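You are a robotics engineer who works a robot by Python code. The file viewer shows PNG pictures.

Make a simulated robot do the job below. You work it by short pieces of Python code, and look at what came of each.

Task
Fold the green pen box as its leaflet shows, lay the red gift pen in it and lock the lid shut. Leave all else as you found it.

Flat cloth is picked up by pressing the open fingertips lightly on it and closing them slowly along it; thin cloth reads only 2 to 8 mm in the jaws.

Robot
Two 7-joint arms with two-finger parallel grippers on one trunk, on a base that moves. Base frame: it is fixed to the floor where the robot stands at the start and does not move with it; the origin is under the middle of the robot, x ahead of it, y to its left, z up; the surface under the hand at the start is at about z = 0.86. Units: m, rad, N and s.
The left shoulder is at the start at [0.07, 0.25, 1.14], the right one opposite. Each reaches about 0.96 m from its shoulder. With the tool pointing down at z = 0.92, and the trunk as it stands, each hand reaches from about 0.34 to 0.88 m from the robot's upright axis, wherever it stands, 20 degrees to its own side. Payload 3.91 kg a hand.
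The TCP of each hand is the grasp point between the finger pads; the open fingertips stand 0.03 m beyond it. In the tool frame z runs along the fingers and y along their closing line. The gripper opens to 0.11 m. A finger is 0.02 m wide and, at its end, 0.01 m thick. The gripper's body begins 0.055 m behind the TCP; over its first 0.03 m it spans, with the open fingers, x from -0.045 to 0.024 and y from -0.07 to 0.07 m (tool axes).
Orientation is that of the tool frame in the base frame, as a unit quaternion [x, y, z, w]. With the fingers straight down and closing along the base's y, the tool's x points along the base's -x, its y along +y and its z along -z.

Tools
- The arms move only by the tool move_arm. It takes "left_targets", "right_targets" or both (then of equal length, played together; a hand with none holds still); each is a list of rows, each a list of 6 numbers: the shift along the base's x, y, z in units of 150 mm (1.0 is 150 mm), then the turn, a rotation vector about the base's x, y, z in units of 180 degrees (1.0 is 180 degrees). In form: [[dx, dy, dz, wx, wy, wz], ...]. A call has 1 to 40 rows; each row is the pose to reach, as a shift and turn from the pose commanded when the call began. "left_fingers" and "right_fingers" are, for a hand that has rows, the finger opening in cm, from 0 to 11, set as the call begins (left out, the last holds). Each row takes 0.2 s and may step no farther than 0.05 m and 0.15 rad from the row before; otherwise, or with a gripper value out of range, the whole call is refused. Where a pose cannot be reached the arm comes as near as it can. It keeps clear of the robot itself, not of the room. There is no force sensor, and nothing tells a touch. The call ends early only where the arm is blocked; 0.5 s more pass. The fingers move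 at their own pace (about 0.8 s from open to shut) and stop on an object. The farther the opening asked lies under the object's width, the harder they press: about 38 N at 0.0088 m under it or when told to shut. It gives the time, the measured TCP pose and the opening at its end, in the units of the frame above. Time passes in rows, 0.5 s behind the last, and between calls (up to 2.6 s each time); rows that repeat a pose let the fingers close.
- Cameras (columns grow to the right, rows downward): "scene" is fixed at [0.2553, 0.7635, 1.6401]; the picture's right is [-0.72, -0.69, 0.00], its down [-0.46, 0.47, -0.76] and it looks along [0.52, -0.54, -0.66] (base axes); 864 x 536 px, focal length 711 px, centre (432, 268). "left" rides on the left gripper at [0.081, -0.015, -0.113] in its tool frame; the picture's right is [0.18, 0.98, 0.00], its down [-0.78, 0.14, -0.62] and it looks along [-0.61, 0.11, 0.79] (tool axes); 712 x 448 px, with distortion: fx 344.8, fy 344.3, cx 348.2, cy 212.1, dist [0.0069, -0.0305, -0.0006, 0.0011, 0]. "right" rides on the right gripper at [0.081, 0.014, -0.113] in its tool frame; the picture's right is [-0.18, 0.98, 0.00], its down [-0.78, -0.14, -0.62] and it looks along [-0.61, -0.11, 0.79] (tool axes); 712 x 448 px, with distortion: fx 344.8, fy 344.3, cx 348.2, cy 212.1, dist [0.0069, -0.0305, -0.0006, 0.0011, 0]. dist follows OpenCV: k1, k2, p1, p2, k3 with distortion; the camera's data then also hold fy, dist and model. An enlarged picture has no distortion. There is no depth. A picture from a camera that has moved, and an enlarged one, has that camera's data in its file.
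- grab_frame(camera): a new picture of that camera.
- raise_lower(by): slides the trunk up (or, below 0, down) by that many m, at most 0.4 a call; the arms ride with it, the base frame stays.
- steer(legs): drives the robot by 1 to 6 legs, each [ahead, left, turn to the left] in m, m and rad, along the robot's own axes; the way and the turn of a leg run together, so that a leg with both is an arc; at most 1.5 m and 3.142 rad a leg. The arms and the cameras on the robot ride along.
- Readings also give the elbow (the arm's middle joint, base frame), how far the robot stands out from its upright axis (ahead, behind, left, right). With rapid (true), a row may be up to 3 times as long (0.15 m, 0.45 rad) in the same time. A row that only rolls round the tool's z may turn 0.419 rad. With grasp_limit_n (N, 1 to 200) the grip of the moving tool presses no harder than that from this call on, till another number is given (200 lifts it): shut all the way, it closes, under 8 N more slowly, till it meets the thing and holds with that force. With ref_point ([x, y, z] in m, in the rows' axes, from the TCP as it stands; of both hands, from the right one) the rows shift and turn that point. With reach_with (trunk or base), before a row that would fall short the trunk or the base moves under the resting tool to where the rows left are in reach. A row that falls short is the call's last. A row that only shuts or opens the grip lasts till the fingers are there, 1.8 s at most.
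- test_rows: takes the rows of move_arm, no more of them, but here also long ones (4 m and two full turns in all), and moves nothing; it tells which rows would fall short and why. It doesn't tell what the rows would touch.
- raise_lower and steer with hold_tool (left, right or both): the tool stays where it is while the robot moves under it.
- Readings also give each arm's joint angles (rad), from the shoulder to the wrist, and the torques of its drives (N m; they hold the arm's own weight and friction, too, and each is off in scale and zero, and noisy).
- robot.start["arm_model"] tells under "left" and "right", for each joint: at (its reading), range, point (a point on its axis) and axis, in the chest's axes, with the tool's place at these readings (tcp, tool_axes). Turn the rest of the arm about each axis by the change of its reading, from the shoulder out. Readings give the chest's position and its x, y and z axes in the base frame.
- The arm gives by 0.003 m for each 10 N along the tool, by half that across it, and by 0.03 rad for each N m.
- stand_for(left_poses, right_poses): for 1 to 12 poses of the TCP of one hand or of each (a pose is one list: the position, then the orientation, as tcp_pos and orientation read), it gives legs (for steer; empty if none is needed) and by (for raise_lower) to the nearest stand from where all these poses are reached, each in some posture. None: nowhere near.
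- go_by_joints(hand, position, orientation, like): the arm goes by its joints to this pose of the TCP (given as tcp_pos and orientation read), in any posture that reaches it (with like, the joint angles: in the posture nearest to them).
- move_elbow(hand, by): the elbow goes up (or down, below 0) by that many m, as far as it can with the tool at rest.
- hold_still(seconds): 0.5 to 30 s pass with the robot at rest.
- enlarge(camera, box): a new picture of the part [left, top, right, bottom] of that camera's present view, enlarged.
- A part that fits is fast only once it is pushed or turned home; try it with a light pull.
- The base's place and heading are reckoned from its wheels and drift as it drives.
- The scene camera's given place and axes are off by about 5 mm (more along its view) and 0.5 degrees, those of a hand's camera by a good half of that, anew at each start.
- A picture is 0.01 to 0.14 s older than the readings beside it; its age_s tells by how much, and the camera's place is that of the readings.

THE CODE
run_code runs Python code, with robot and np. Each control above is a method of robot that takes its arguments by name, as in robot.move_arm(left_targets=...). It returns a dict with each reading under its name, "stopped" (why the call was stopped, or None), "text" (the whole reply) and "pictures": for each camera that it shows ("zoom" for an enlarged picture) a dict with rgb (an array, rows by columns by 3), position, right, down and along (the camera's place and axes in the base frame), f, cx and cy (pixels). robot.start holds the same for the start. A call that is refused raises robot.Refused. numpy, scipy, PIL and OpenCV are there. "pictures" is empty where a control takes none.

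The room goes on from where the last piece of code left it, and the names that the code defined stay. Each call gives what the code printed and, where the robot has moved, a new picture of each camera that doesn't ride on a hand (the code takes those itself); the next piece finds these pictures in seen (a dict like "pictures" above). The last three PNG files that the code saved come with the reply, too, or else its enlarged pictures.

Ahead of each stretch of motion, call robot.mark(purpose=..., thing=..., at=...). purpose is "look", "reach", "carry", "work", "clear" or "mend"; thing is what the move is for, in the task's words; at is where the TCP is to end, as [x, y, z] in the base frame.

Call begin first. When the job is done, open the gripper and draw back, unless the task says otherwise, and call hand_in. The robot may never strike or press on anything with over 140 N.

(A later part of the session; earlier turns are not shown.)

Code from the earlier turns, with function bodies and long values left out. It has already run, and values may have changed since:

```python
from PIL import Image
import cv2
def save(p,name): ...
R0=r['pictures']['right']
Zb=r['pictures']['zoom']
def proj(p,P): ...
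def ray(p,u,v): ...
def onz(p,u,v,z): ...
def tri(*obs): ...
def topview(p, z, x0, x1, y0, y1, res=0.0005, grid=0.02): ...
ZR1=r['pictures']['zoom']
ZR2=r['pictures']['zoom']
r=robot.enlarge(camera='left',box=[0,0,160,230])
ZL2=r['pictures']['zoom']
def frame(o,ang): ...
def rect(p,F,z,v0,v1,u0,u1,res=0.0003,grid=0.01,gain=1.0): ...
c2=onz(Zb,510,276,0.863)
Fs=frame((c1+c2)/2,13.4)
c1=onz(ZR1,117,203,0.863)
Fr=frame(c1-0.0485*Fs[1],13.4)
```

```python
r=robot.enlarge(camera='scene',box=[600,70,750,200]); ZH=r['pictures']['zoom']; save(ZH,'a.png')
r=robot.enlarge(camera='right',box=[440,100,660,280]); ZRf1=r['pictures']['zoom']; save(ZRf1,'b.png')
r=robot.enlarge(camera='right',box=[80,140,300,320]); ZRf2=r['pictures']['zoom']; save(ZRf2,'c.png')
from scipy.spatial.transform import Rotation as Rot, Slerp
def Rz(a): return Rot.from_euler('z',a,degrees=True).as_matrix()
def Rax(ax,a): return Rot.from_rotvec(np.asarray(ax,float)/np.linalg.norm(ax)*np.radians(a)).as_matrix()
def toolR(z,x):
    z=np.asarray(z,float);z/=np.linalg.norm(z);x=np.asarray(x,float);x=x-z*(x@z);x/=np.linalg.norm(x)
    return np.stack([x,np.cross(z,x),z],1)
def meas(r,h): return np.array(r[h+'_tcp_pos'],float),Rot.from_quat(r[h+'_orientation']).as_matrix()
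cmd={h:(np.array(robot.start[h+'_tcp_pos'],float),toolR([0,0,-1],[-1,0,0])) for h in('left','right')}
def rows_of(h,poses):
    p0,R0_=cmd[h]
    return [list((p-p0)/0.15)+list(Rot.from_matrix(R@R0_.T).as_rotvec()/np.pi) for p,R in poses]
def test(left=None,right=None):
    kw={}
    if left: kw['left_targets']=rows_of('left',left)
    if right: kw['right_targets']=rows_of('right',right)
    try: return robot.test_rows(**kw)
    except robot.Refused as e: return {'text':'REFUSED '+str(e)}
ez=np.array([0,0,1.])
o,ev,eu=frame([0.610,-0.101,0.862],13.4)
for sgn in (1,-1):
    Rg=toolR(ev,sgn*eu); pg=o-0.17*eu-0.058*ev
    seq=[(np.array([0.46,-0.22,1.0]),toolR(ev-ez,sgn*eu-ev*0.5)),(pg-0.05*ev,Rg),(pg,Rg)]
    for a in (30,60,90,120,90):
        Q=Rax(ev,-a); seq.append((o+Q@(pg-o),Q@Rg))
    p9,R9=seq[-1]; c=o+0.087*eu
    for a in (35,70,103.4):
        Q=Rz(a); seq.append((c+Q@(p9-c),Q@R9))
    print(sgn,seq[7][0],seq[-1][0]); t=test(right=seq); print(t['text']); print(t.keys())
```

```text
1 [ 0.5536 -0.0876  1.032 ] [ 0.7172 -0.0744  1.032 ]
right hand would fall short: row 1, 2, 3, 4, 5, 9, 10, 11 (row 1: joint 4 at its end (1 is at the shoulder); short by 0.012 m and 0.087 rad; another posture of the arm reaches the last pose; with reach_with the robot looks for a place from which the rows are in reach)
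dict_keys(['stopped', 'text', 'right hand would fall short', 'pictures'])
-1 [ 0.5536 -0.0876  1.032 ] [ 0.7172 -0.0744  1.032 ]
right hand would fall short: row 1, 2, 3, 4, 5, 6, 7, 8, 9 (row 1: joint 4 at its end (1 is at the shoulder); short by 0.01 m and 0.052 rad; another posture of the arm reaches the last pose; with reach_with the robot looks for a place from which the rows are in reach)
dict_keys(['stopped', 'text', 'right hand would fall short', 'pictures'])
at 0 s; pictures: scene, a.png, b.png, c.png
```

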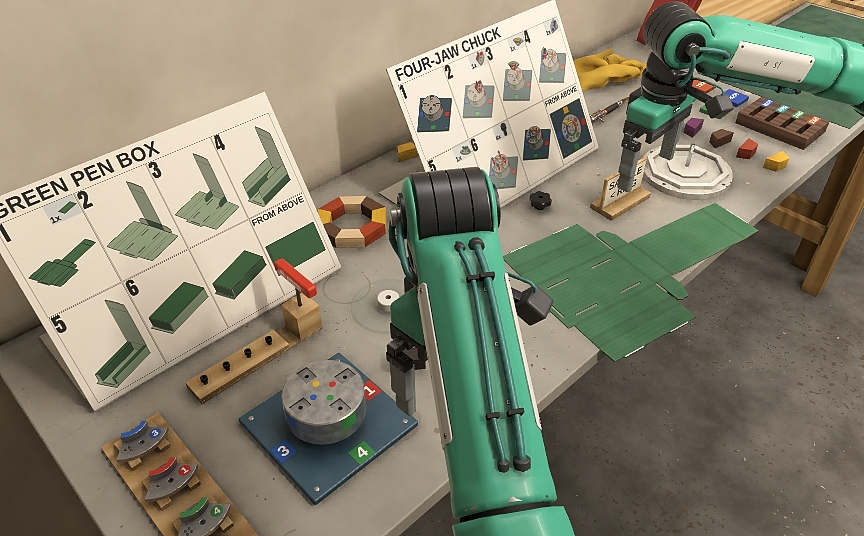

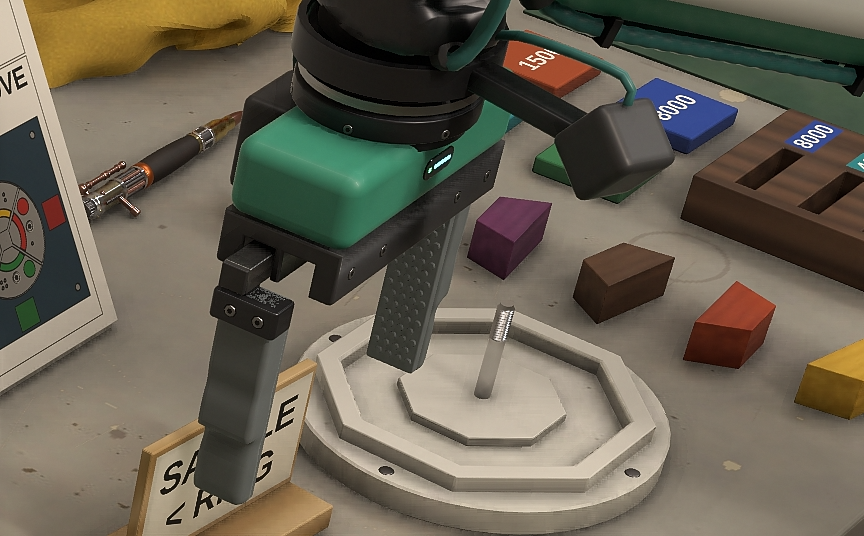

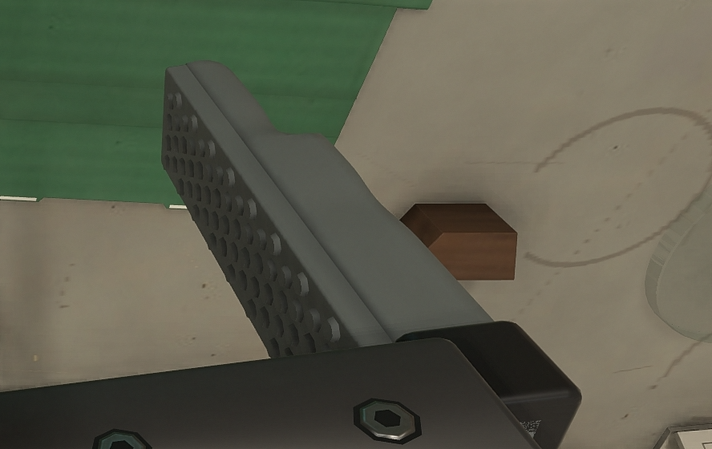

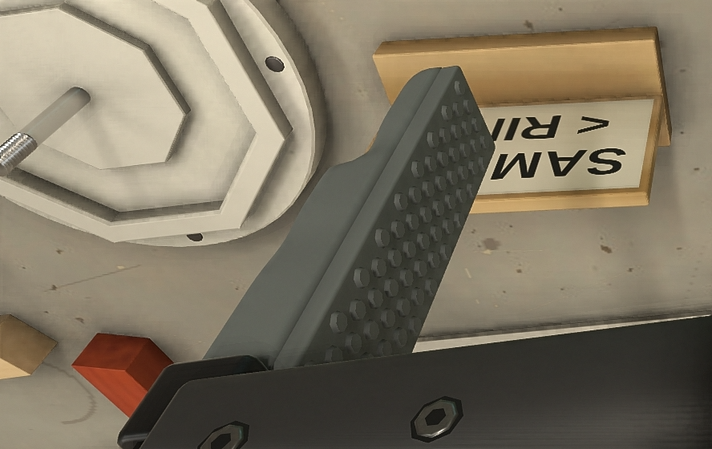

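```python
st=robot.start
def cam_in_tool(p,r,h):
    t,R=meas(r,h); q=dict(p)
    q['position']=R.T@(np.asarray(p['position'])-t)
    for k in('right','down','along'): q[k]=R.T@np.asarray(p[k])
    return q
def onplane(p,u,v,P0,n):
    o,d=ray(p,u,v); n=np.asarray(n,float); return o+d*((np.asarray(P0)-o)@n)/(d@n)
c1=cam_in_tool(ZRf1,st,'right');c2=cam_in_tool(ZRf2,st,'right')
print(c1['position'],c1['along'])
for uv in [(166,69),(186,64),(205,61),(222,68),(272,131),(325,138),(365,185),(380,205),(402,222),(494,322),(380,340),(515,322),(580,395)]:
    print(uv,onplane(c1,*uv,[0.01,0,0],[1,0,0]))
print(onplane(c1,162,163,[-0.01,0,0],[1,0,0]))
for uv in [(459,66),(442,67),(420,72),(370,152),(330,168),(205,358)]:
    print(uv,onplane(c2,*uv,[0.01,0,0],[1,0,0]))
print(onplane(c2,494,146,[-0.01,0,0],[1,0,0]))
AM=st['arm_model']
def fk(h,q,full=False):
    m=AM[h]; R=np.eye(3); t=np.zeros(3); pts=[];axs=[]
    for i in range(7):
        p=np.array(m['point'][i]);a=np.array(m['axis'][i]);a=a/np.linalg.norm(a)
        pts.append(R@p+t);axs.append(R@a)
        Q=Rot.from_rotvec(a*(q[i]-m['at'][i])).as_matrix()
        t=R@(p-Q@p)+t; R=R@Q
    P=R@np.array(m['tcp'])+t; Rt=R@np.array(m['tool_axes']).T
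    return (P,Rt,np.array(pts),np.array(axs)) if full else (P,Rt)
def ik(h,P,R,q0,chest,iters=80,qn=None):
    q=np.array(q0,float); rg=np.array(AM[h]['range']); P=P-chest
    for _ in range(iters):
        p,Rt,pts,axs=fk(h,q,True)
        e=np.r_[P-p,0.3*Rot.from_matrix(R@Rt.T).as_rotvec()]
        J=np.r_[np.cross(axs,p-pts).T,0.3*axs.T]
        mid=rg.mean(1);half=(rg[:,1]-rg[:,0])/2; g=-((q-mid)/half)**7/half*0.3
        Ji=J.T@np.linalg.inv(J@J.T+1e-4*np.eye(6))
        dq=Ji@e+(np.eye(7)-Ji@J)@g*0.3
        dq*=min(1,0.3/max(1e-9,np.abs(dq).max()))
        q=np.clip(q+dq,rg[:,0],rg[:,1])
        if np.linalg.norm(e)<1e-4 and np.abs(dq).max()<2e-3: break
    return q,np.linalg.norm(e),pts[3]+chest
def simpath(h,poses,q0,chest,show=True):
    q=np.array(q0); out=[]
    prev=fk(h,q); prev=(prev[0]+chest,prev[1])
    for P,R in poses:
        ang=np.linalg.norm(Rot.from_matrix(R@prev[1].T).as_rotvec()); n=int(max(1,ang/0.2,np.linalg.norm(P-prev[0])/0.06))
        w=Rot.from_matrix(R@prev[1].T).as_rotvec(); emax=0
        for k in range(1,n+1):
            q,e,el=ik(h,prev[0]+(P-prev[0])*k/n,Rot.from_rotvec(w*k/n).as_matrix()@prev[1],q,chest,iters=25); emax=max(e,emax)
        prev=(P,R); out.append(q)
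        if show: print(P.round(3),q.round(2),'err %.3f'%emax,'elbow',el.round(2))
    return out
for back in (0.12,0.18):
  chest=np.array([0.005-back,0,1.14])
  for sgn in (1,-1):
    Rg=toolR(ev,sgn*eu); pg=o-0.17*eu-0.058*ev
    seq=[(np.array([0.46,-0.22,1.0]),toolR(ev-ez,sgn*eu-ev*0.5)),(pg-0.05*ev,Rg),(pg,Rg)]
    for a in (60,120,90):
        Q=Rax(ev,-a); seq.append((o+Q@(pg-o),Q@Rg))
    p9,R9=seq[-1]; c=o+0.087*eu
    for a in (50,103.4):
        Q=Rz(a); seq.append((c+Q@(p9-c),Q@R9))
    print(back,sgn); simpath('right',seq,st['right_joint angles'],chest)
```

```text
[ 0.0816  0.0148 -0.1127] [-0.6072 -0.1086  0.7871]
(166, 69) [0.01   0.0579 0.0278]
(186, 64) [0.01   0.0615 0.0284]
(205, 61) [0.01   0.0648 0.0284]
(222, 68) [0.01   0.0665 0.0247]
(272, 131) [0.01   0.0663 0.002 ]
(325, 138) [ 0.01    0.0723 -0.0021]
(365, 185) [ 0.01    0.072  -0.0151]
(380, 205) [ 0.01    0.0716 -0.02  ]
(402, 222) [ 0.01    0.0723 -0.0241]
(494, 322) [ 0.01    0.0725 -0.0434]
(380, 340) [ 0.01    0.0604 -0.044 ]
(515, 322) [ 0.01    0.0744 -0.0438]
(580, 395) [ 0.01    0.0741 -0.0547]
[-0.01    0.0583  0.0287]
(459, 66) [ 0.01   -0.0543  0.0279]
(442, 67) [ 0.01   -0.0579  0.0287]
(420, 72) [ 0.01   -0.0622  0.0281]
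(370, 152) [ 0.01   -0.0628  0.0023]
(330, 168) [ 0.01   -0.0688 -0.0007]
(205, 358) [ 0.01   -0.0693 -0.0409]
[-0.01   -0.0552  0.0294]
0.12 1
[ 0.46 -0.22  1.  ] [ 1.55  0.87 -1.57  2.2  -2.37  1.57 -0.34] err 0.000 elbow [ 0.22 -0.54  1.14]
[ 0.466 -0.241  0.862] [ 1.78  0.26 -2.57  2.07 -2.86  1.85  1.2 ] err 0.091 elbow [ 0.33 -0.34  1.21]
[ 0.514 -0.253  0.862] [ 1.78  0.3  -2.57  1.96 -2.86  1.71  1.16] err 0.093 elbow [ 0.33 -0.36  1.21]
[ 0.534 -0.17   1.009] [ 2.05  0.25 -2.57  2.04 -2.86  1.64 -0.1 ] err 0.077 elbow [ 0.3  -0.34  1.31]
[ 0.573 -0.005  1.009] [ 1.96 -0.08 -2.41  1.69 -2.65  1.6  -1.25] err 0.000 elbow [ 0.32 -0.21  1.28]
[ 0.554 -0.088  1.032] [ 1.97  0.19 -2.35  1.9  -2.82  1.66 -0.81] err 0.000 elbow [ 0.32 -0.31  1.28]
[ 0.635 -0.121  1.032] [ 1.55  0.78 -1.84  1.81 -2.86  0.55 -1.07] err 0.271 elbow [ 0.25 -0.52  1.14]
[ 0.717 -0.074  1.032] [ 1.48  0.1  -2.17  0.21 -2.55 -1.49 -1.77] err 0.003 elbow [ 0.35 -0.25  1.08]
0.12 -1
[ 0.46 -0.22  1.  ] [ 1.84  0.84 -1.9   2.2  -2.3   1.42 -2.66] err 0.000 elbow [ 0.22 -0.54  1.21]
[ 0.466 -0.241  0.862] [ 1.78  0.26 -2.57  2.07 -2.86  1.85 -1.94] err 0.091 elbow [ 0.33 -0.34  1.21]
[ 0.514 -0.253  0.862] [ 1.78  0.3  -2.57  1.96 -2.86  1.71 -1.98] err 0.093 elbow [ 0.33 -0.36  1.21]
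[ 0.534 -0.17   1.009] [ 2.14  0.12 -2.57  2.05 -2.79  1.58 -3.  ] err 0.083 elbow [ 0.29 -0.29  1.34]
[ 0.573 -0.005  1.009] [ 2.31 -0.4  -2.57  1.64 -2.03  1.18 -3.  ] err 0.406 elbow [ 0.23 -0.08  1.37]
[ 0.554 -0.088  1.032] [ 2.4  -0.4  -2.57  1.95 -2.33  1.2  -3.  ] err 0.299 elbow [ 0.21 -0.08  1.4 ]
[ 0.635 -0.121  1.032] [ 2.14  0.21 -2.57  1.87 -2.86  1.04 -3.  ] err 0.333 elbow [ 0.29 -0.32  1.34]
[ 0.717 -0.074  1.032] [ 1.34  0.01 -1.14  0.03 -2.86 -2.01 -3.  ] err 0.712 elbow [ 0.33 -0.28  1.03]
0.18 1
[ 0.46 -0.22  1.  ] [ 1.51  0.81 -1.52  2.02 -2.38  1.5  -0.45] err 0.000 elbow [ 0.18 -0.53  1.12]
[ 0.466 -0.241  0.862] [ 1.78  0.27 -2.57  1.92 -2.86  1.69  1.15] err 0.087 elbow [ 0.27 -0.35  1.2 ]
[ 0.514 -0.253  0.862] [ 1.77  0.29 -2.57  1.78 -2.86  1.56  1.12] err 0.091 elbow [ 0.27 -0.36  1.2 ]
[ 0.534 -0.17   1.009] [ 2.02  0.24 -2.57  1.86 -2.86  1.49 -0.13] err 0.075 elbow [ 0.25 -0.34  1.3 ]
[ 0.573 -0.005  1.009] [ 1.89 -0.06 -2.39  1.5  -2.71  1.47 -1.34] err 0.000 elbow [ 0.27 -0.21  1.25]
[ 0.554 -0.088  1.032] [ 1.92  0.2  -2.32  1.72 -2.86  1.52 -0.88] err 0.000 elbow [ 0.27 -0.31  1.26]
[ 0.635 -0.121  1.032] [ 1.61  0.67 -1.94  1.62 -2.86  0.53 -0.86] err 0.310 elbow [ 0.22 -0.48  1.16]
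[ 0.717 -0.074  1.032] [ 1.45  0.03 -2.15  0.03 -2.57 -1.55 -1.71] err 0.064 elbow [ 0.29 -0.29  1.11]
0.18 -1
[ 0.46 -0.22  1.  ] [ 1.85  0.77 -1.94  2.02 -2.27  1.31 -2.73] err 0.000 elbow [ 0.18 -0.52  1.22]
[ 0.466 -0.241  0.862] [ 1.78  0.27 -2.57  1.92 -2.86  1.69 -1.99] err 0.087 elbow [ 0.27 -0.35  1.21]
[ 0.514 -0.253  0.862] [ 1.77  0.29 -2.57  1.78 -2.86  1.56 -2.02] err 0.091 elbow [ 0.27 -0.36  1.2 ]
[ 0.534 -0.17   1.009] [ 2.11  0.11 -2.57  1.87 -2.79  1.44 -3.  ] err 0.100 elbow [ 0.24 -0.28  1.33]
[ 0.573 -0.005  1.009] [ 2.19 -0.4  -2.57  1.44 -2.02  1.14 -3.  ] err 0.453 elbow [ 0.19 -0.08  1.34]
[ 0.554 -0.088  1.032] [ 2.36 -0.4  -2.57  1.8  -2.32  1.08 -3.  ] err 0.354 elbow [ 0.16 -0.08  1.39]
[ 0.635 -0.121  1.032] [ 2.04  0.23 -2.57  1.66 -2.86  0.92 -3.  ] err 0.355 elbow [ 0.25 -0.33  1.3 ]
[ 0.717 -0.074  1.032] [ 1.72 -0.29 -2.57  1.09 -2.86  1.53 -1.71] err 0.710 elbow [ 0.27 -0.13  1.19]
at 0 s; pictures: none, as the robot has not moved
```

```python
rng=np.random.default_rng(0)
def margin(h,q):
    rg=np.array(AM[h]['range']); return np.minimum(q-rg[:,0],rg[:,1]-q).min()
def sols(h,P,R,chest,n=14):
    rg=np.array(AM[h]['range']); out=[]
    for _ in range(n):
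        q0=rg.mean(1)+(rng.random(7)-0.5)*(rg[:,1]-rg[:,0])*0.8
        q,e,el=ik(h,P,R,q0,chest,iters=120)
        if e<1e-3 and not any(np.abs(q-x[0]).max()<0.4 for x in out): out.append((q,el))
    out.sort(key=lambda x:-margin(h,x[0])); return out
X=np.array([1.,0,0]);Y=np.array([0,1.,0])
chest=np.array([0.005-0.05,0,1.14])
keys={'lidgrip camL':(o-0.17*eu-0.058*ev,toolR(ev,eu)),
'lidup camdown':(o+0.17*ez-0.058*ev,toolR(ev,-ez)),
'turned camdown':(np.array([0.717,-0.08,1.03]),toolR(Y,-ez)),
'wallR camup':(np.array([0.528,-0.055,0.88]),toolR(X,ez)),
'wallL camup':(np.array([0.528,0.015,0.88]),toolR(X,ez)),
'wallL flat':(np.array([0.528,0.10,0.862]),toolR(X,Y))}
for k,(P,R) in keys.items():
    print(k)
    for q,el in sols('right',P,R,chest): print('   ',q.round(2),'m %.2f'%margin('right',q),el.round(2))
keys={'pin':(np.array([0.63,-0.02,0.892]),toolR(-ez,Y)),'pintilt':(o+0.11*eu+0.03*ez,toolR(-ez-eu,eu)),'ears':(o+0.0*eu+0.05*ez,toolR(-ez-1.2*eu,eu))}
for k,(P,R) in keys.items():
    print(k)
    for q,el in sols('left',P,R,chest): print('   ',q.round(2),'m %.2f'%margin('left',q),el.round(2))
```

```text
lidgrip camL
    [-0.13  0.14 -0.21  2.1  -0.87 -0.62  2.46] m 0.41 [-0.01 -0.3   0.74]
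    [ 0.64  0.87 -1.34  2.1   2.37  1.44  0.14] m 0.41 [ 0.19 -0.54  0.93]
    [-0.13  0.11 -0.2   2.1   2.28  0.6  -0.71] m 0.41 [-0.01 -0.29  0.74]
    [ 1.23  0.83 -2.05  2.1  -0.56 -1.7  -2.68] m 0.30 [ 0.29 -0.53  1.04]
lidup camdown
    [ 0.39  0.02 -0.65  2.1   2.28  1.25 -2.43] m 0.42 [ 0.19 -0.24  0.78]
    [ 0.35 -0.04 -0.6   2.1  -0.88 -1.19  0.65] m 0.36 [ 0.17 -0.22  0.77]
    [ 0.98  0.43 -1.28  2.1  -0.5  -1.75  1.29] m 0.26 [ 0.33 -0.4   0.94]
    [ 2.06  0.11 -2.41  2.1  -2.71  1.8  -0.66] m 0.15 [ 0.38 -0.28  1.31]
turned camdown
    [ 1.07  0.33 -0.71  0.93 -0.86  1.27  1.77] m 0.73 [ 0.36 -0.37  0.97]
    [ 1.56  0.45 -1.92  0.93  0.34  1.14  1.26] m 0.65 [ 0.39 -0.41  1.13]
    [ 1.1   0.35 -0.78  0.93  2.36 -1.24 -1.39] m 0.50 [ 0.37 -0.38  0.98]
    [ 0.96  0.02  0.01  0.93  1.58 -1.59 -1.24] m 0.41 [ 0.36 -0.26  0.93]
    [ 1.64  0.41 -2.13  0.93 -2.58 -1.18 -1.98] m 0.28 [ 0.39 -0.4   1.16]
    [ 1.77 -0.24  2.52  0.93  2.16  1.89  1.02] m 0.05 [ 0.41 -0.17  1.2 ]
wallR camup
    [ 0.52  0.43 -1.17  1.98 -0.85 -1.26 -1.78] m 0.53 [ 0.21 -0.4   0.82]
    [ 0.53  0.43 -1.18  1.98  2.3   1.27  1.37] m 0.53 [ 0.22 -0.4   0.83]
    [ 0.02 -0.01 -0.55  1.98  2.17  0.69  0.84] m 0.39 [ 0.05 -0.24  0.74]
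    [ 1.1   0.47 -1.81  1.98 -0.57 -1.63 -1.35] m 0.38 [ 0.34 -0.41  0.97]
wallL camup
    [ 0.49  0.23 -1.15  1.87  2.22  1.26  1.29] m 0.63 [ 0.21 -0.32  0.8 ]
    [ 0.16 -0.   -0.77  1.87 -1.08 -0.89 -2.12] m 0.40 [ 0.1  -0.24  0.75]
    [ 1.11  0.29 -1.82  1.87 -0.52 -1.7  -1.37] m 0.31 [ 0.37 -0.34  0.96]
wallL flat
    [ 0.36 -0.04 -1.04  1.66  2.02  1.13 -0.33] m 0.36 [ 0.17 -0.22  0.77]
    [ 1.15  0.05 -1.9   1.66 -0.42 -1.74 -2.86] m 0.14 [ 0.38 -0.25  0.97]
pin
    [ 1.66  0.1  -1.9   1.14  1.79 -1.32 -0.57] m 0.51 [0.42 0.27 1.17]
    [ 1.74  0.07 -2.05  1.14 -1.2   1.23  2.54] m 0.46 [0.42 0.26 1.2 ]
    [ 1.49  0.13 -1.61  1.14 -1.62  1.5   2.58] m 0.42 [0.42 0.28 1.11]
    [ 1.38  0.13 -1.41  1.14  1.34 -1.62 -0.57] m 0.39 [0.41 0.28 1.07]
    [ 1.01 -0.09 -0.67  1.14  0.57 -2.   -0.85] m 0.01 [0.36 0.2  0.94]
pintilt
    [ 1.45  0.38 -1.69  1.16 -0.84  1.05  1.84] m 0.78 [0.4  0.38 1.1 ]
    [ 1.32  0.38 -1.44  1.16  2.07 -1.16 -1.21] m 0.78 [0.39 0.38 1.05]
    [ 1.21  0.36 -1.22  1.16 -1.26  1.27  1.98] m 0.74 [0.38 0.37 1.01]
    [ 1.    0.23 -0.78  1.16 -1.64  1.52  2.01] m 0.49 [0.36 0.33 0.94]
    [ 0.97  0.2  -0.71  1.16  1.45 -1.56 -1.14] m 0.45 [0.36 0.32 0.93]
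ears
    [ 1.62  0.19 -1.99  1.16 -0.41  0.83  1.73] m 0.58 [0.42 0.31 1.16]
    [ 1.05  0.12 -0.9   1.16 -1.56  1.36  2.12] m 0.52 [0.37 0.28 0.95]
    [ 0.95  0.02 -0.67  1.16  1.36 -1.51 -1.04] m 0.42 [0.35 0.24 0.92]
at 0 s; pictures: none, as the robot has not moved
```

```python
chest=np.array([0.0052,0.0007,1.1399])
o,ev,eu=frame([0.633-0.022,-0.102,0.862],13.4)
Rg=toolR(ev,eu); pg=o-0.17*eu-0.063*ev
Ppre=pg-0.05*ev+0.11*ez
qA,e,el=ik('right',Ppre,Rg,[0.2,0.4,-0.6,2.2,-0.8,-0.9,2.4],chest); print(Ppre,qA,e,el)
q0=np.array(st['right_joint angles'])
def handpts(P,R):
    loc=np.array([[0,0.065,0.03],[0,-0.065,0.03],[0.1,0.03,-0.1],[0.1,-0.03,-0.1],[-0.045,0.07,-0.055],[-0.045,-0.07,-0.055],[0.024,0.07,-0.055],[0.024,-0.07,-0.055]])
    return P+loc@R.T
for s in np.linspace(0,1,9):
    P,R,pts,_=fk('right',q0+(qA-q0)*s,True); hp=handpts(P+chest,R)
    print(round(s,2),(P+chest).round(3),'minz %.3f'%hp[:,2].min(),'elbow',(pts[3]+chest).round(2),R[:,2].round(2))
seq=[(pg-0.04*ev,Rg),(pg,Rg)]
for a in (30,60,90,120,90):
    Q=Rax(ev,-a); seq.append((o+Q@(pg-o),Q@Rg))
p9,R9=seq[-1]; c=o+0.087*eu
for a in (20,40,60,80,101.4):
    Q=Rz(a); seq.append((c+Q@(p9-c),Q@R9))
_=simpath('right',seq,qA,chest)

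last=st
def interp(way,v=0.035,w=0.12,ease=True,n=None):
    # way: list of (p,R) incl. start; returns rows (poses) on a flowing path
    L=[0]
    for (p0,R0_),(p1,R1) in zip(way[:-1],way[1:]):
        L.append(L[-1]+max(np.linalg.norm(p1-p0)/v,np.linalg.norm(Rot.from_matrix(R1@R0_.T).as_rotvec())/w,1e-6))
    T=L[-1]
    if n is None: n=max(1,int(np.ceil(T*(1.22 if ease and T>2 else 1))))
    s=np.arange(1,n+1)/n
    if ease and n>2:
        a=0.18; s=np.where(s<a,s*s/(2*a),np.where(s>1-a,1-a-(1-s)**2/(2*a),s-a/2))/(1-a)
    sl=Slerp(L,Rot.from_matrix([R for p,R in way])); Ps=np.array([p for p,R in way])
    t=np.clip(s*T,0,T)
    return [(np.array([np.interp(x,L,Ps[:,i]) for i in range(3)]),sl([x]).as_matrix()[0]) for x in t]
def report(r,hs=('left','right')):
    for h in hs:
        p,R=meas(r,h); d=Rot.from_matrix(R@cmd[h][1].T).as_rotvec()
        print(h,'tcp',p,'err mm',((p-cmd[h][0])*1000).round(1),'rot',d.round(3),'w',r[h+'_gripper_width'],'\n   q',r[h+'_joint angles'],'tq',r[h+'_joint torques'],'elb',r[h+'_elbow'])
    print('stopped:',r['stopped'],'t',r['clock'],'chest',r['chest position'])
def run(left=None,right=None,lf=None,rf=None,quiet=False,**kw):
    global last
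    n=max(len(left or []),len(right or []))
    P={'left':left,'right':right}
    for h in P:
        if P[h]: P[h]=P[h]+[P[h][-1]]*(n-len(P[h]))
    nch=int(np.ceil(n/40)); size=int(np.ceil(n/nch))
    for i in range(0,n,size):
        a=dict(kw)
        for h,f in (('left',lf),('right',rf)):
            if P[h]:
                a[h+'_targets']=rows_of(h,P[h][i:i+size])
                if f is not None and i==0: a[h+'_fingers']=f
        r=robot.move_arm(**a); last=r
        short=[k for k in r if 'short' in k]
        if r['stopped'] or short:
            print('!!',r['text'])
            for h in P:
                if P[h]: cmd[h]=meas(r,h)
            return r
        for h in P:
            if P[h]: cmd[h]=P[h][i:i+size][-1]
    if not quiet: report(r,[h for h in P if P[h]])
    return r
def way(h,*wps,**kw): return interp([cmd[h]]+list(wps),**kw)
def grab(cam): return robot.grab_frame(camera=cam)['pictures'][cam]
def zoom(cam,box): return robot.enlarge(camera=cam,box=[int(b) for b in box])['pictures']['zoom']
def quat(R): return [float(x) for x in Rot.from_matrix(R).as_quat()]
```

```text
[ 0.4617 -0.2412  0.972 ] [-0.1722  0.3155 -0.3746  2.5133 -0.7865 -1.0194  2.3373] 0.009104249191653471 [ 0.025  -0.3677  0.7601]
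0.0 [ 0.658 -0.131  1.054] minz 1.024 elbow [ 0.44 -0.41  1.14] [ 0.01  0.   -1.  ]
0.12 [ 0.616 -0.023  0.999] minz 0.947 elbow [ 0.43 -0.41  1.07] [-0.05  0.44 -0.9 ]
0.25 [0.563 0.058 0.998] minz 0.959 elbow [ 0.41 -0.4   0.99] [-0.11  0.8  -0.59]
0.38 [0.523 0.094 1.034] minz 0.983 elbow [ 0.37 -0.39  0.92] [-0.08  0.99 -0.15]
0.5 [0.51  0.079 1.078] minz 0.983 elbow [ 0.32 -0.39  0.86] [0.11 0.96 0.27]
0.62 [0.517 0.022 1.101] minz 0.994 elbow [ 0.26 -0.38  0.81] [0.41 0.74 0.53]
0.75 [ 0.525 -0.063  1.086] minz 0.945 elbow [ 0.19 -0.38  0.78] [0.72 0.42 0.55]
0.88 [ 0.513 -0.157  1.035] minz 0.916 elbow [ 0.11 -0.37  0.76] [0.94 0.07 0.34]
1.0 [ 0.465 -0.241  0.965] minz 0.895 elbow [ 0.02 -0.37  0.76] [ 0.97 -0.24 -0.01]
[ 0.471 -0.244  0.862] [-0.36  0.2  -0.28  2.29 -1.05 -0.67  2.61] err 0.000 elbow [-0.05 -0.33  0.77]
[ 0.51  -0.253  0.862] [-0.27  0.16 -0.23  2.22 -0.94 -0.63  2.52] err 0.000 elbow [-0.01 -0.31  0.75]
[ 0.516 -0.231  0.947] [-0.05  0.33 -0.41  2.36 -0.8  -1.    1.9 ] err 0.000 elbow [ 0.07 -0.37  0.76]
[ 0.53  -0.17   1.009] [ 0.24  0.29 -0.64  2.37 -0.79 -1.31  1.31] err 0.000 elbow [ 0.18 -0.35  0.77]
[ 0.55  -0.087  1.032] [ 0.47  0.18 -0.85  2.23 -0.85 -1.5   0.82] err 0.000 elbow [ 0.26 -0.31  0.79]
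[ 0.569 -0.005  1.009] [ 0.59  0.08 -1.03  2.01 -0.9  -1.58  0.46] err 0.000 elbow [ 0.3  -0.27  0.82]
[ 0.55  -0.087  1.032] [ 0.46  0.17 -0.85  2.23 -0.86 -1.49  0.82] err 0.000 elbow [ 0.26 -0.3   0.79]
[ 0.579 -0.111  1.032] [ 0.47  0.42 -0.72  2.28 -0.41 -1.15  0.84] err 0.000 elbow [ 0.25 -0.4   0.82]
[ 0.614 -0.123  1.032] [ 0.56  0.67 -0.7   2.18  0.02 -0.71  0.82] err 0.000 elbow [ 0.26 -0.49  0.88]
[ 0.651 -0.123  1.032] [ 0.9   0.87 -1.02  1.96  0.51 -0.2   0.67] err 0.000 elbow [ 0.29 -0.55  0.98]
[ 0.686 -0.11   1.032] [ 1.57  0.83 -1.86  1.65  0.65  0.44  0.85] err 0.000 elbow [ 0.36 -0.53  1.14]
[ 0.716 -0.083  1.032] [ 1.63  0.59 -1.99  1.25  0.43  0.97  1.15] err 0.000 elbow [ 0.41 -0.46  1.15]
at 0 s; pictures: none, as the robot has not moved
```

```python
robot.mark(purpose='reach',thing='lid of the green pen box',at=[float(x) for x in pg])
r=robot.steer(legs=[[-0.07,0,0]]); last=r
for h in cmd: cmd[h]=meas(r,h)
print(r['text'])
chest=np.array(r['chest position'])
qA,e,el=ik('right',Ppre,Rg,[0.2,0.4,-0.6,2.2,-0.8,-0.9,2.4],chest); print(Ppre,qA,e,el)
L1=grab('left');R1=grab('right'); rL1=r
save(R1,'a.png')
q0=np.array(r['right_joint angles'])
for s in np.linspace(0,1,9):
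    P,R,pts,_=fk('right',q0+(qA-q0)*s,True); hp=handpts(P+chest,R)
    print(round(s,2),(P+chest).round(3),'minz %.3f'%hp[:,2].min(),'elbow',(pts[3]+chest).round(2),R[:,2].round(2))
ZR3=zoom('right',[200,0,640,260]); save(ZR3,'b.png')
```

```text
clock: 1.6
left_tcp_pos: [0.5213, 0.3953, 1.0759]
left_orientation: [0.0, 1.0, -0.001, -0.002]
left_gripper_width: 0.1101
left_joint angles: [1.41, 0.988, -0.998, 1.653, 1.511, -2.012, 0.627]
left_joint torques: [21.57, 2.54, 7.98, 1.38, -0.2, -0.13, 0.24]
left_elbow: [0.2349, 0.5771, 1.1135]
right_tcp_pos: [0.5925, -0.1317, 1.046]
right_orientation: [0.0, 1.0, -0.001, -0.002]
right_gripper_width: 0.1101
right_joint angles: [1.56, 0.464, -1.288, 1.431, -1.623, 1.843, -2.185]
right_joint torques: [26.28, -2.28, 7.65, 2.58, -0.11, -0.03, 0.25]
right_elbow: [0.3644, -0.4112, 1.1407]
trunk travel left (down, up): [-0.575, 0.365]
robot x, y, heading: [-0.0669, 0.0016, -0.003]
stands out: [0.718, 0.29, 0.659, 0.493]
chest position: [-0.0649, 0.001, 1.1394]
chest axes: [[1.0, 0.0, -0.005], [0.0, 1.0, -0.001], [0.005, 0.001, 1.0]]
[ 0.4617 -0.2412  0.972 ] [ 0.0476  0.388  -0.4141  2.3701 -0.7012 -1.0826  2.4094] 8.83044716105804e-06 [ 0.0382 -0.3943  0.7682]
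0.0 [ 0.589 -0.132  1.053] minz 1.023 elbow [ 0.37 -0.41  1.14] [ 0.01  0.   -1.  ]
0.12 [ 0.557 -0.03   1.01 ] minz 0.959 elbow [ 0.36 -0.41  1.08] [-0.02  0.45 -0.89]
0.25 [0.517 0.047 1.017] minz 0.977 elbow [ 0.35 -0.41  1.01] [-0.06  0.81 -0.59]
0.38 [0.49  0.08  1.055] minz 1.004 elbow [ 0.32 -0.4   0.95] [-0.01  0.99 -0.16]
0.5 [0.485 0.066 1.097] minz 1.003 elbow [ 0.28 -0.4   0.89] [0.17 0.96 0.25]
0.62 [0.496 0.01  1.118] minz 1.012 elbow [ 0.23 -0.4   0.85] [0.44 0.74 0.5 ]
0.75 [ 0.509 -0.071  1.101] minz 0.961 elbow [ 0.17 -0.4   0.81] [0.74 0.42 0.53]
0.88 [ 0.502 -0.16   1.048] minz 0.928 elbow [ 0.11 -0.4   0.78] [0.94 0.07 0.34]
1.0 [ 0.462 -0.241  0.972] minz 0.902 elbow [ 0.04 -0.39  0.77] [ 0.97 -0.23  0.  ]
at 2 s; pictures: scene, a.png, b.png
```

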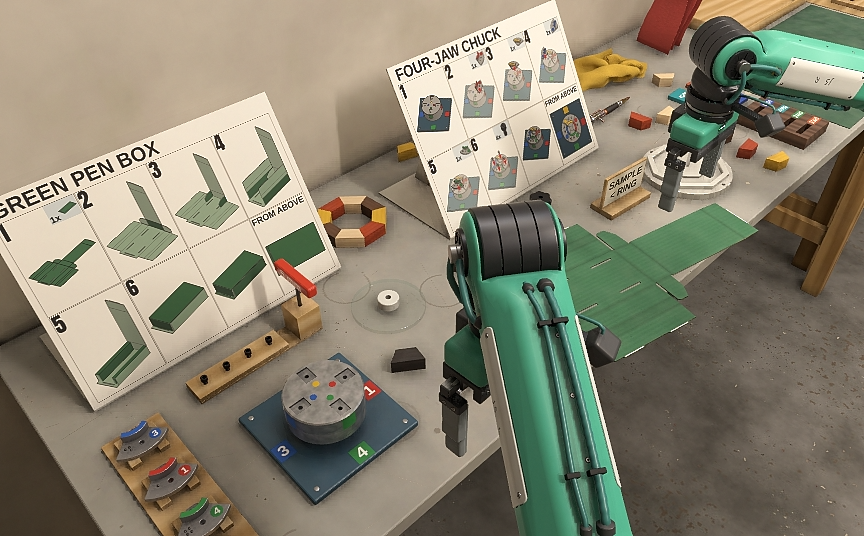

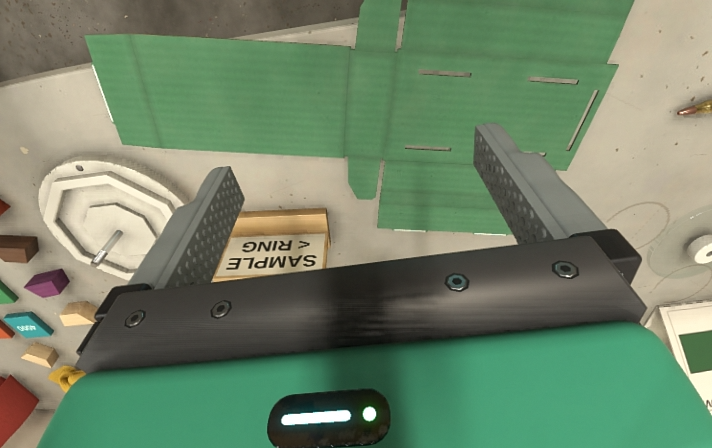

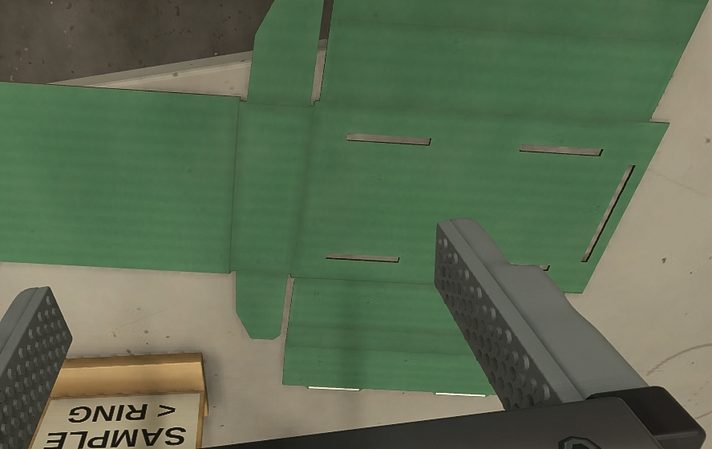

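```python
ZR4=zoom('right',[0,0,400,230]); 
ZL3=zoom('left',[0,60,260,300]); save(ZL3,'c.png')
print(tri((ZR1,283,175),(ZR3,399,259)))
print(tri((ZR1,567,235),(ZR3,582,293)))
print(tri((ZR1,105,395),(ZR3,282,385)))
Fr=frame([0.633,-0.1015,0.863],13.4)
Image.fromarray(rect(ZR3,Fr,0.863,-0.11,0.15,-0.07,0.2,gain=1.0)).save('a.png')
Image.fromarray(rect(ZR4,Fr,0.863,-0.11,0.11,-0.27,0.02,gain=1.0)).save('b.png')
```

```text
(array([ 0.6798, -0.0489,  0.8667]), [0.0003094635793622091, 0.00030946357936221483])
(array([0.7235, 0.0629, 0.8668]), [0.0004116063237794935, 0.0004116063237794737])
(array([ 0.7629, -0.1297,  0.8699]), [1.5513532203194351e-07, 1.5513532206208926e-07])
at 2 s; pictures: c.png, a.png, b.png
```

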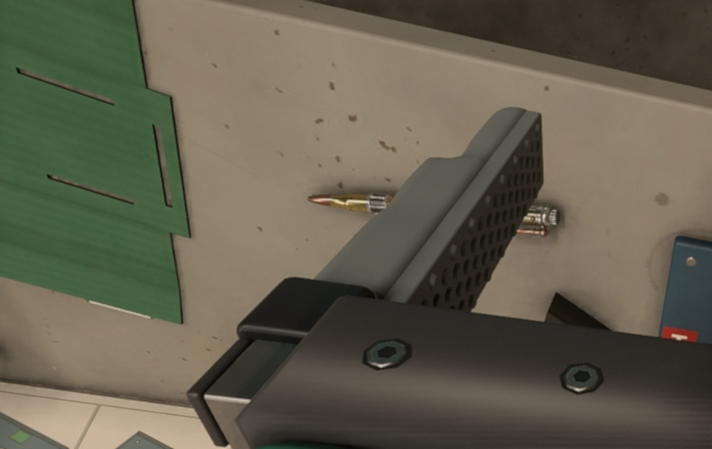

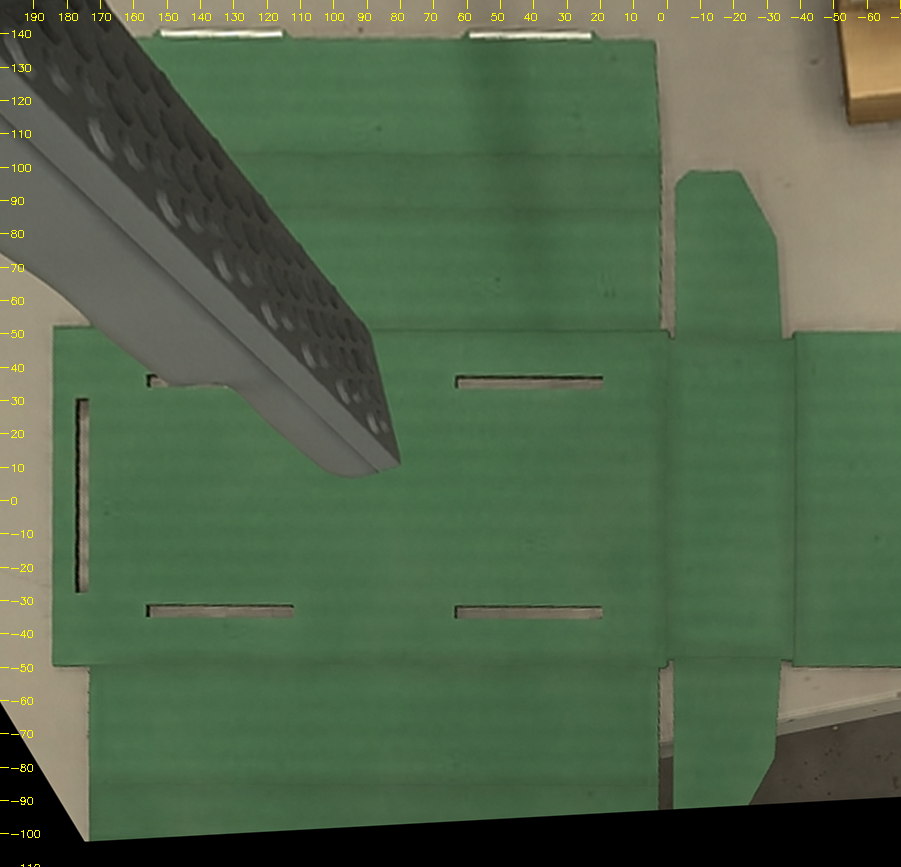

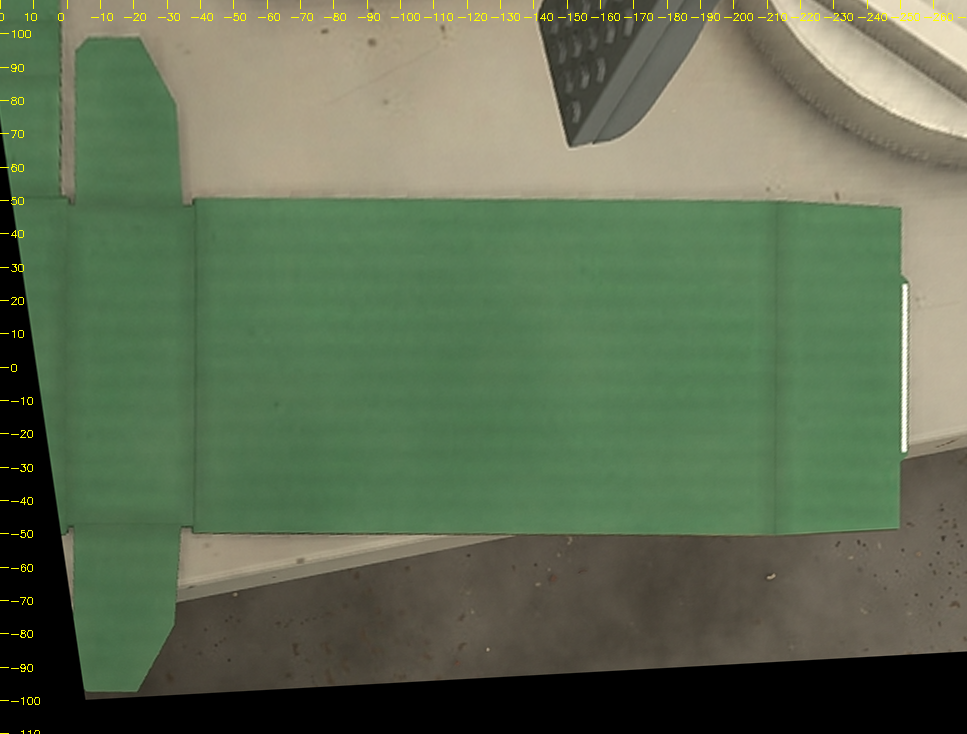

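```python
r=robot.go_by_joints(hand='right',position=[float(x) for x in Ppre],orientation=quat(Rg),like=[float(x) for x in qA]); last=r
cmd['right']=(Ppre.copy(),Rg.copy()); report(r)
o0,ev,eu=frame([0.6315,-0.1015,0.863],13.4)
def tiltR(t,ev,eu):
    t=np.radians(t); return toolR(-np.cos(t)*ez-np.sin(t)*eu,eu)
Rp=tiltR(30,ev,eu)
def tcp_for(pt,R,loc): return np.asarray(pt)-R@np.asarray(loc)
Ppin=tcp_for(o0+0.12*eu,Rp,[0.01,0,0.03]); print(Ppin)
pl=way('left',(Ppin+0.08*ez+0.06*eu,Rp),(Ppin+0.035*ez,Rp))
print(len(pl),test(left=pl)['text'])
```

```text
left tcp [0.5202 0.3934 1.0785] err mm [-1.1 -1.9  2.6] rot [-0.    -0.002  0.   ] w 0.1101 
   q [1.405, 0.984, -0.993, 1.651, 1.508, -2.014, 0.627] tq [22.03, 2.8, 7.89, 1.46, -0.29, 0.03, 0.17] elb [0.2328, 0.5734, 1.1119]
right tcp [ 0.4613 -0.2414  0.974 ] err mm [-0.4 -0.2  2. ] rot [-0.002 -0.005  0.   ] w 0.1101 
   q [1.325, 0.909, -1.906, 2.379, 2.688, 1.789, 0.244] tq [15.09, 0.54, 6.29, 3.74, -0.81, 0.12, 0.39] elb [0.2518, -0.5539, 1.0701]
stopped: None t 8.2 chest [-0.0659, -0.0002, 1.1402]
[0.6608 0.0214 0.894 ]
22 every row is in reach
at 8 s; pictures: scene
```

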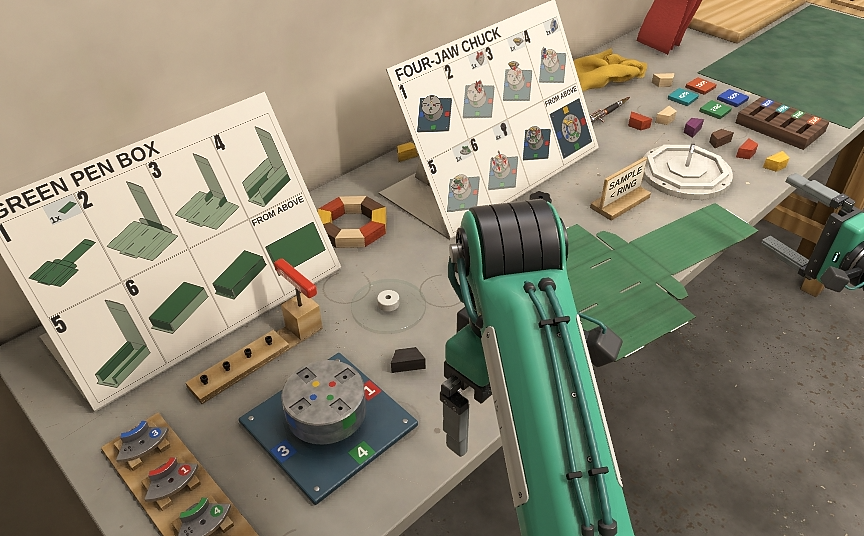

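```python
print(test(right=seq)['text'])
R2=grab('right'); rR2=last
robot.mark(purpose='reach',thing='floor of the green pen box',at=[float(x) for x in Ppin])
r=run(left=pl,lf=4)
L2=grab('left'); rL2=r; save(L2,'a.png'); save(R2,'b.png')
```

```text
every row is in reach
left tcp [0.6597 0.0198 0.9317] err mm [-1.1 -1.6  2.7] rot [-0.002 -0.002  0.001] w 0.0407 
   q [1.319, 0.253, -1.161, 1.025, 1.646, -1.484, -1.1] tq [30.85, 0.44, 7.11, 3.77, 0.15, 0.2, 0.16] elb [0.3816, 0.3336, 1.0501]
stopped: None t 13.6 chest [-0.0655, -0.0001, 1.1386]
at 14 s; pictures: scene, a.png, b.png
```

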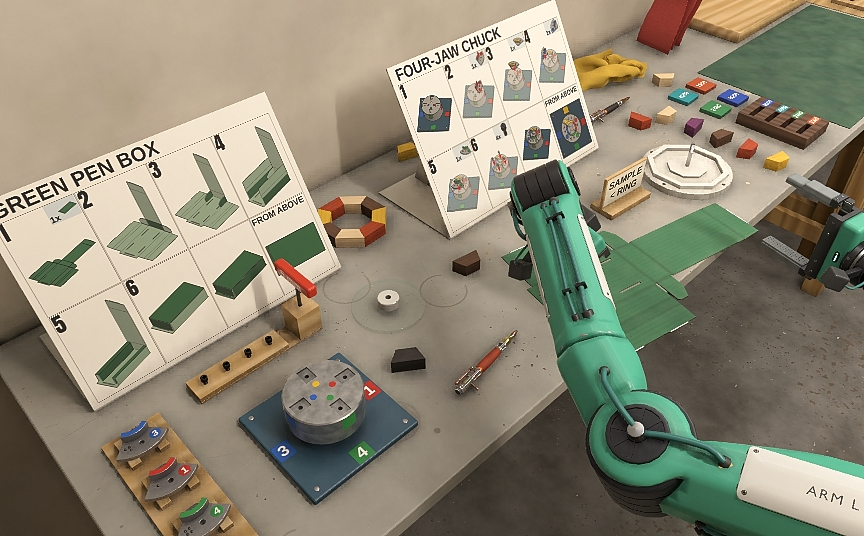

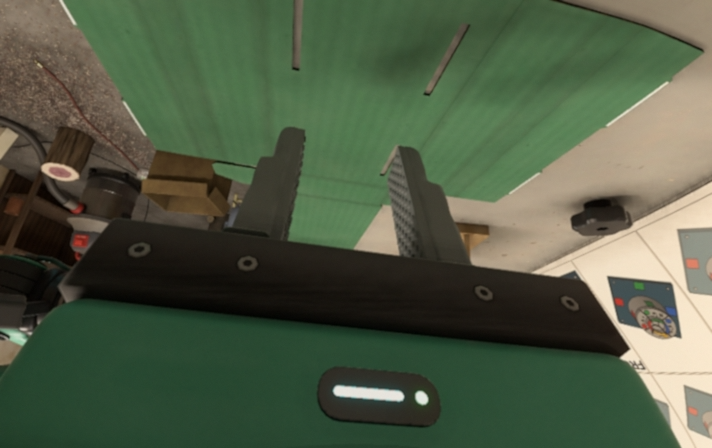

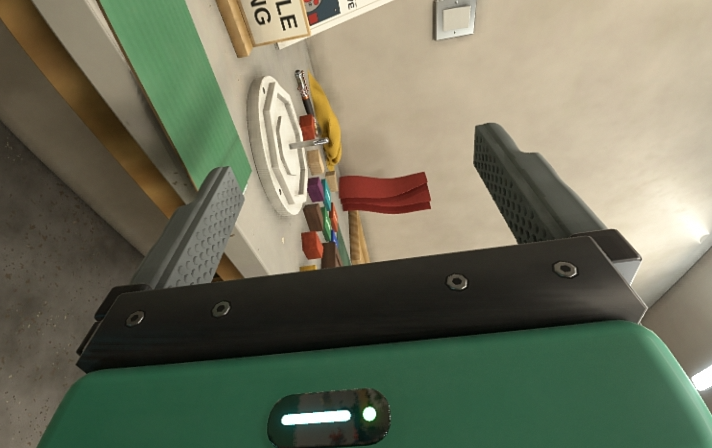

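```python
cmd['left']=(cmd['left'][0]+np.array([-0.0011,-0.0017,0.0026]),cmd['left'][1])
ZL4=zoom('left',[0,0,356,224]); ZL5=zoom('left',[356,0,712,224])
def BP(F,u,v,z=0): return F[0]+F[2]*u/1000+F[1]*v/1000+ez*z/1000
def flat_polys():
    P=[[(0,-50),(184,-50),(184,50),(0,50)],[(173,-29),(177.5,-29),(177.5,29),(173,29)],[(0,-48),(-38,-48),(-38,48),(0,48)],[(-38,-50),(-213,-50),(-250,-48),(-250,48),(-213,50),(-38,50)]]
    for s in(1,-1):
        P+=[[(2,50*s),(173,50*s),(173,137*s),(3,137*s)]]
        for a,b in((19,63),(112,156)): P+=[[(a,32.5*s),(b,32.5*s),(b,36.5*s),(a,36.5*s)]]
        P+=[[(-3,48*s),(-3,94*s),(-7,98*s),(-22,98*s),(-33,78*s),(-34,48*s)]]
    return P
def overlay(p,polys,col=(255,0,255),im=None):
    im=p['rgb'].copy() if im is None else im
    for P in polys:
        P=np.array(P); pts=np.concatenate([np.linspace(P[i],P[(i+1)%len(P)],12) for i in range(len(P))])
        ok=(pts-p['position'])@np.asarray(p['along'])>0.01
        d=(pts-p['position']); ok&=(d@np.asarray(p['along']))/np.linalg.norm(d,axis=1)>0.55
        uv=proj(p,pts)
        for i in range(len(pts)-1):
            if ok[i] and ok[i+1]: cv2.line(im,tuple((uv[i]*16).astype(int)),tuple((uv[i+1]*16).astype(int)),col,1,cv2.LINE_AA,4)
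    return im
F0=(o0,ev,eu)
def flat3(F): return [[BP(F,*q) for q in P] for P in flat_polys()]
Image.fromarray(overlay(ZL4,flat3(F0))).save('a.png');Image.fromarray(overlay(ZL5,flat3(F0))).save('b.png');Image.fromarray(overlay(R2,flat3(F0))).save('c.png')
```

```text
at 14 s; pictures: a.png, b.png, c.png
```

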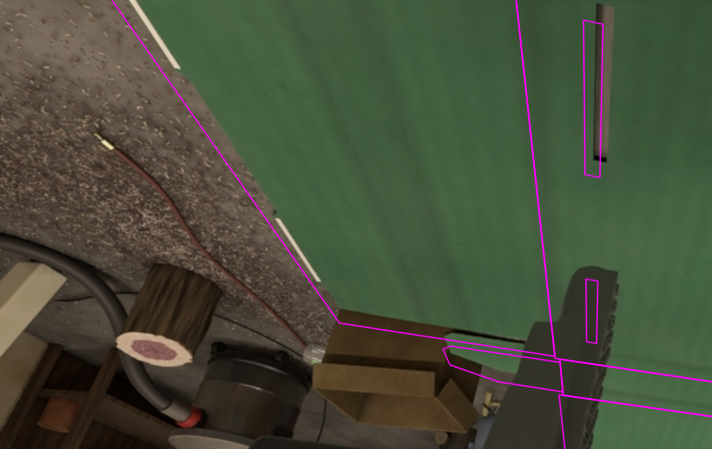

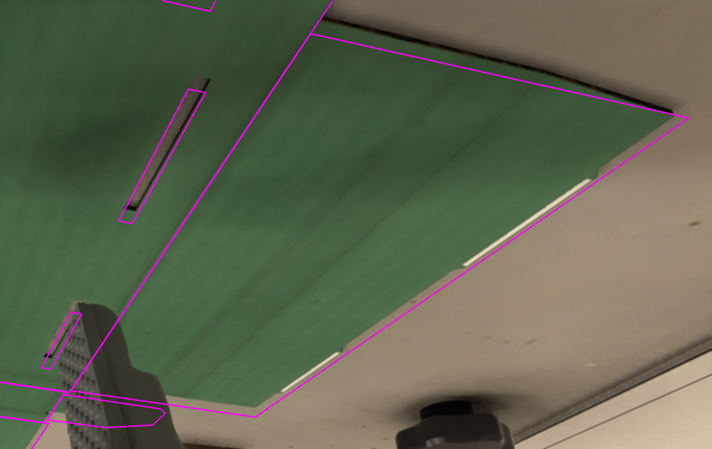

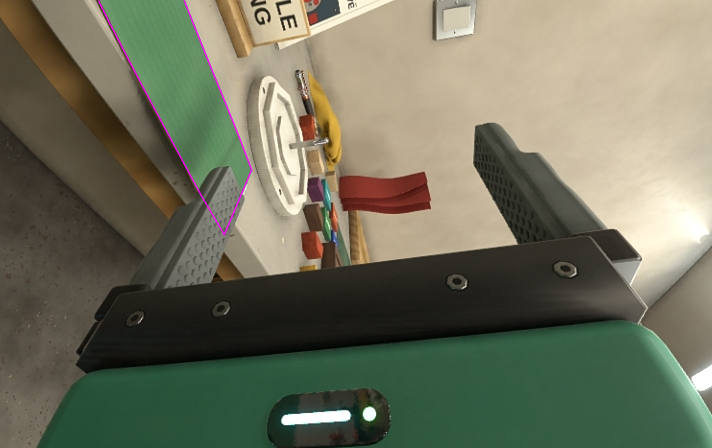

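```python
ZL6=zoom('left',[255,50,455,176]); save(ZL6,'a.png')
ZR5=zoom('right',[70,0,290,230]); save(ZR5,'b.png')
ZS1=zoom('scene',[430,310,550,410]); save(ZS1,'c.png')
```

```text
at 14 s; pictures: a.png, b.png, c.png
```

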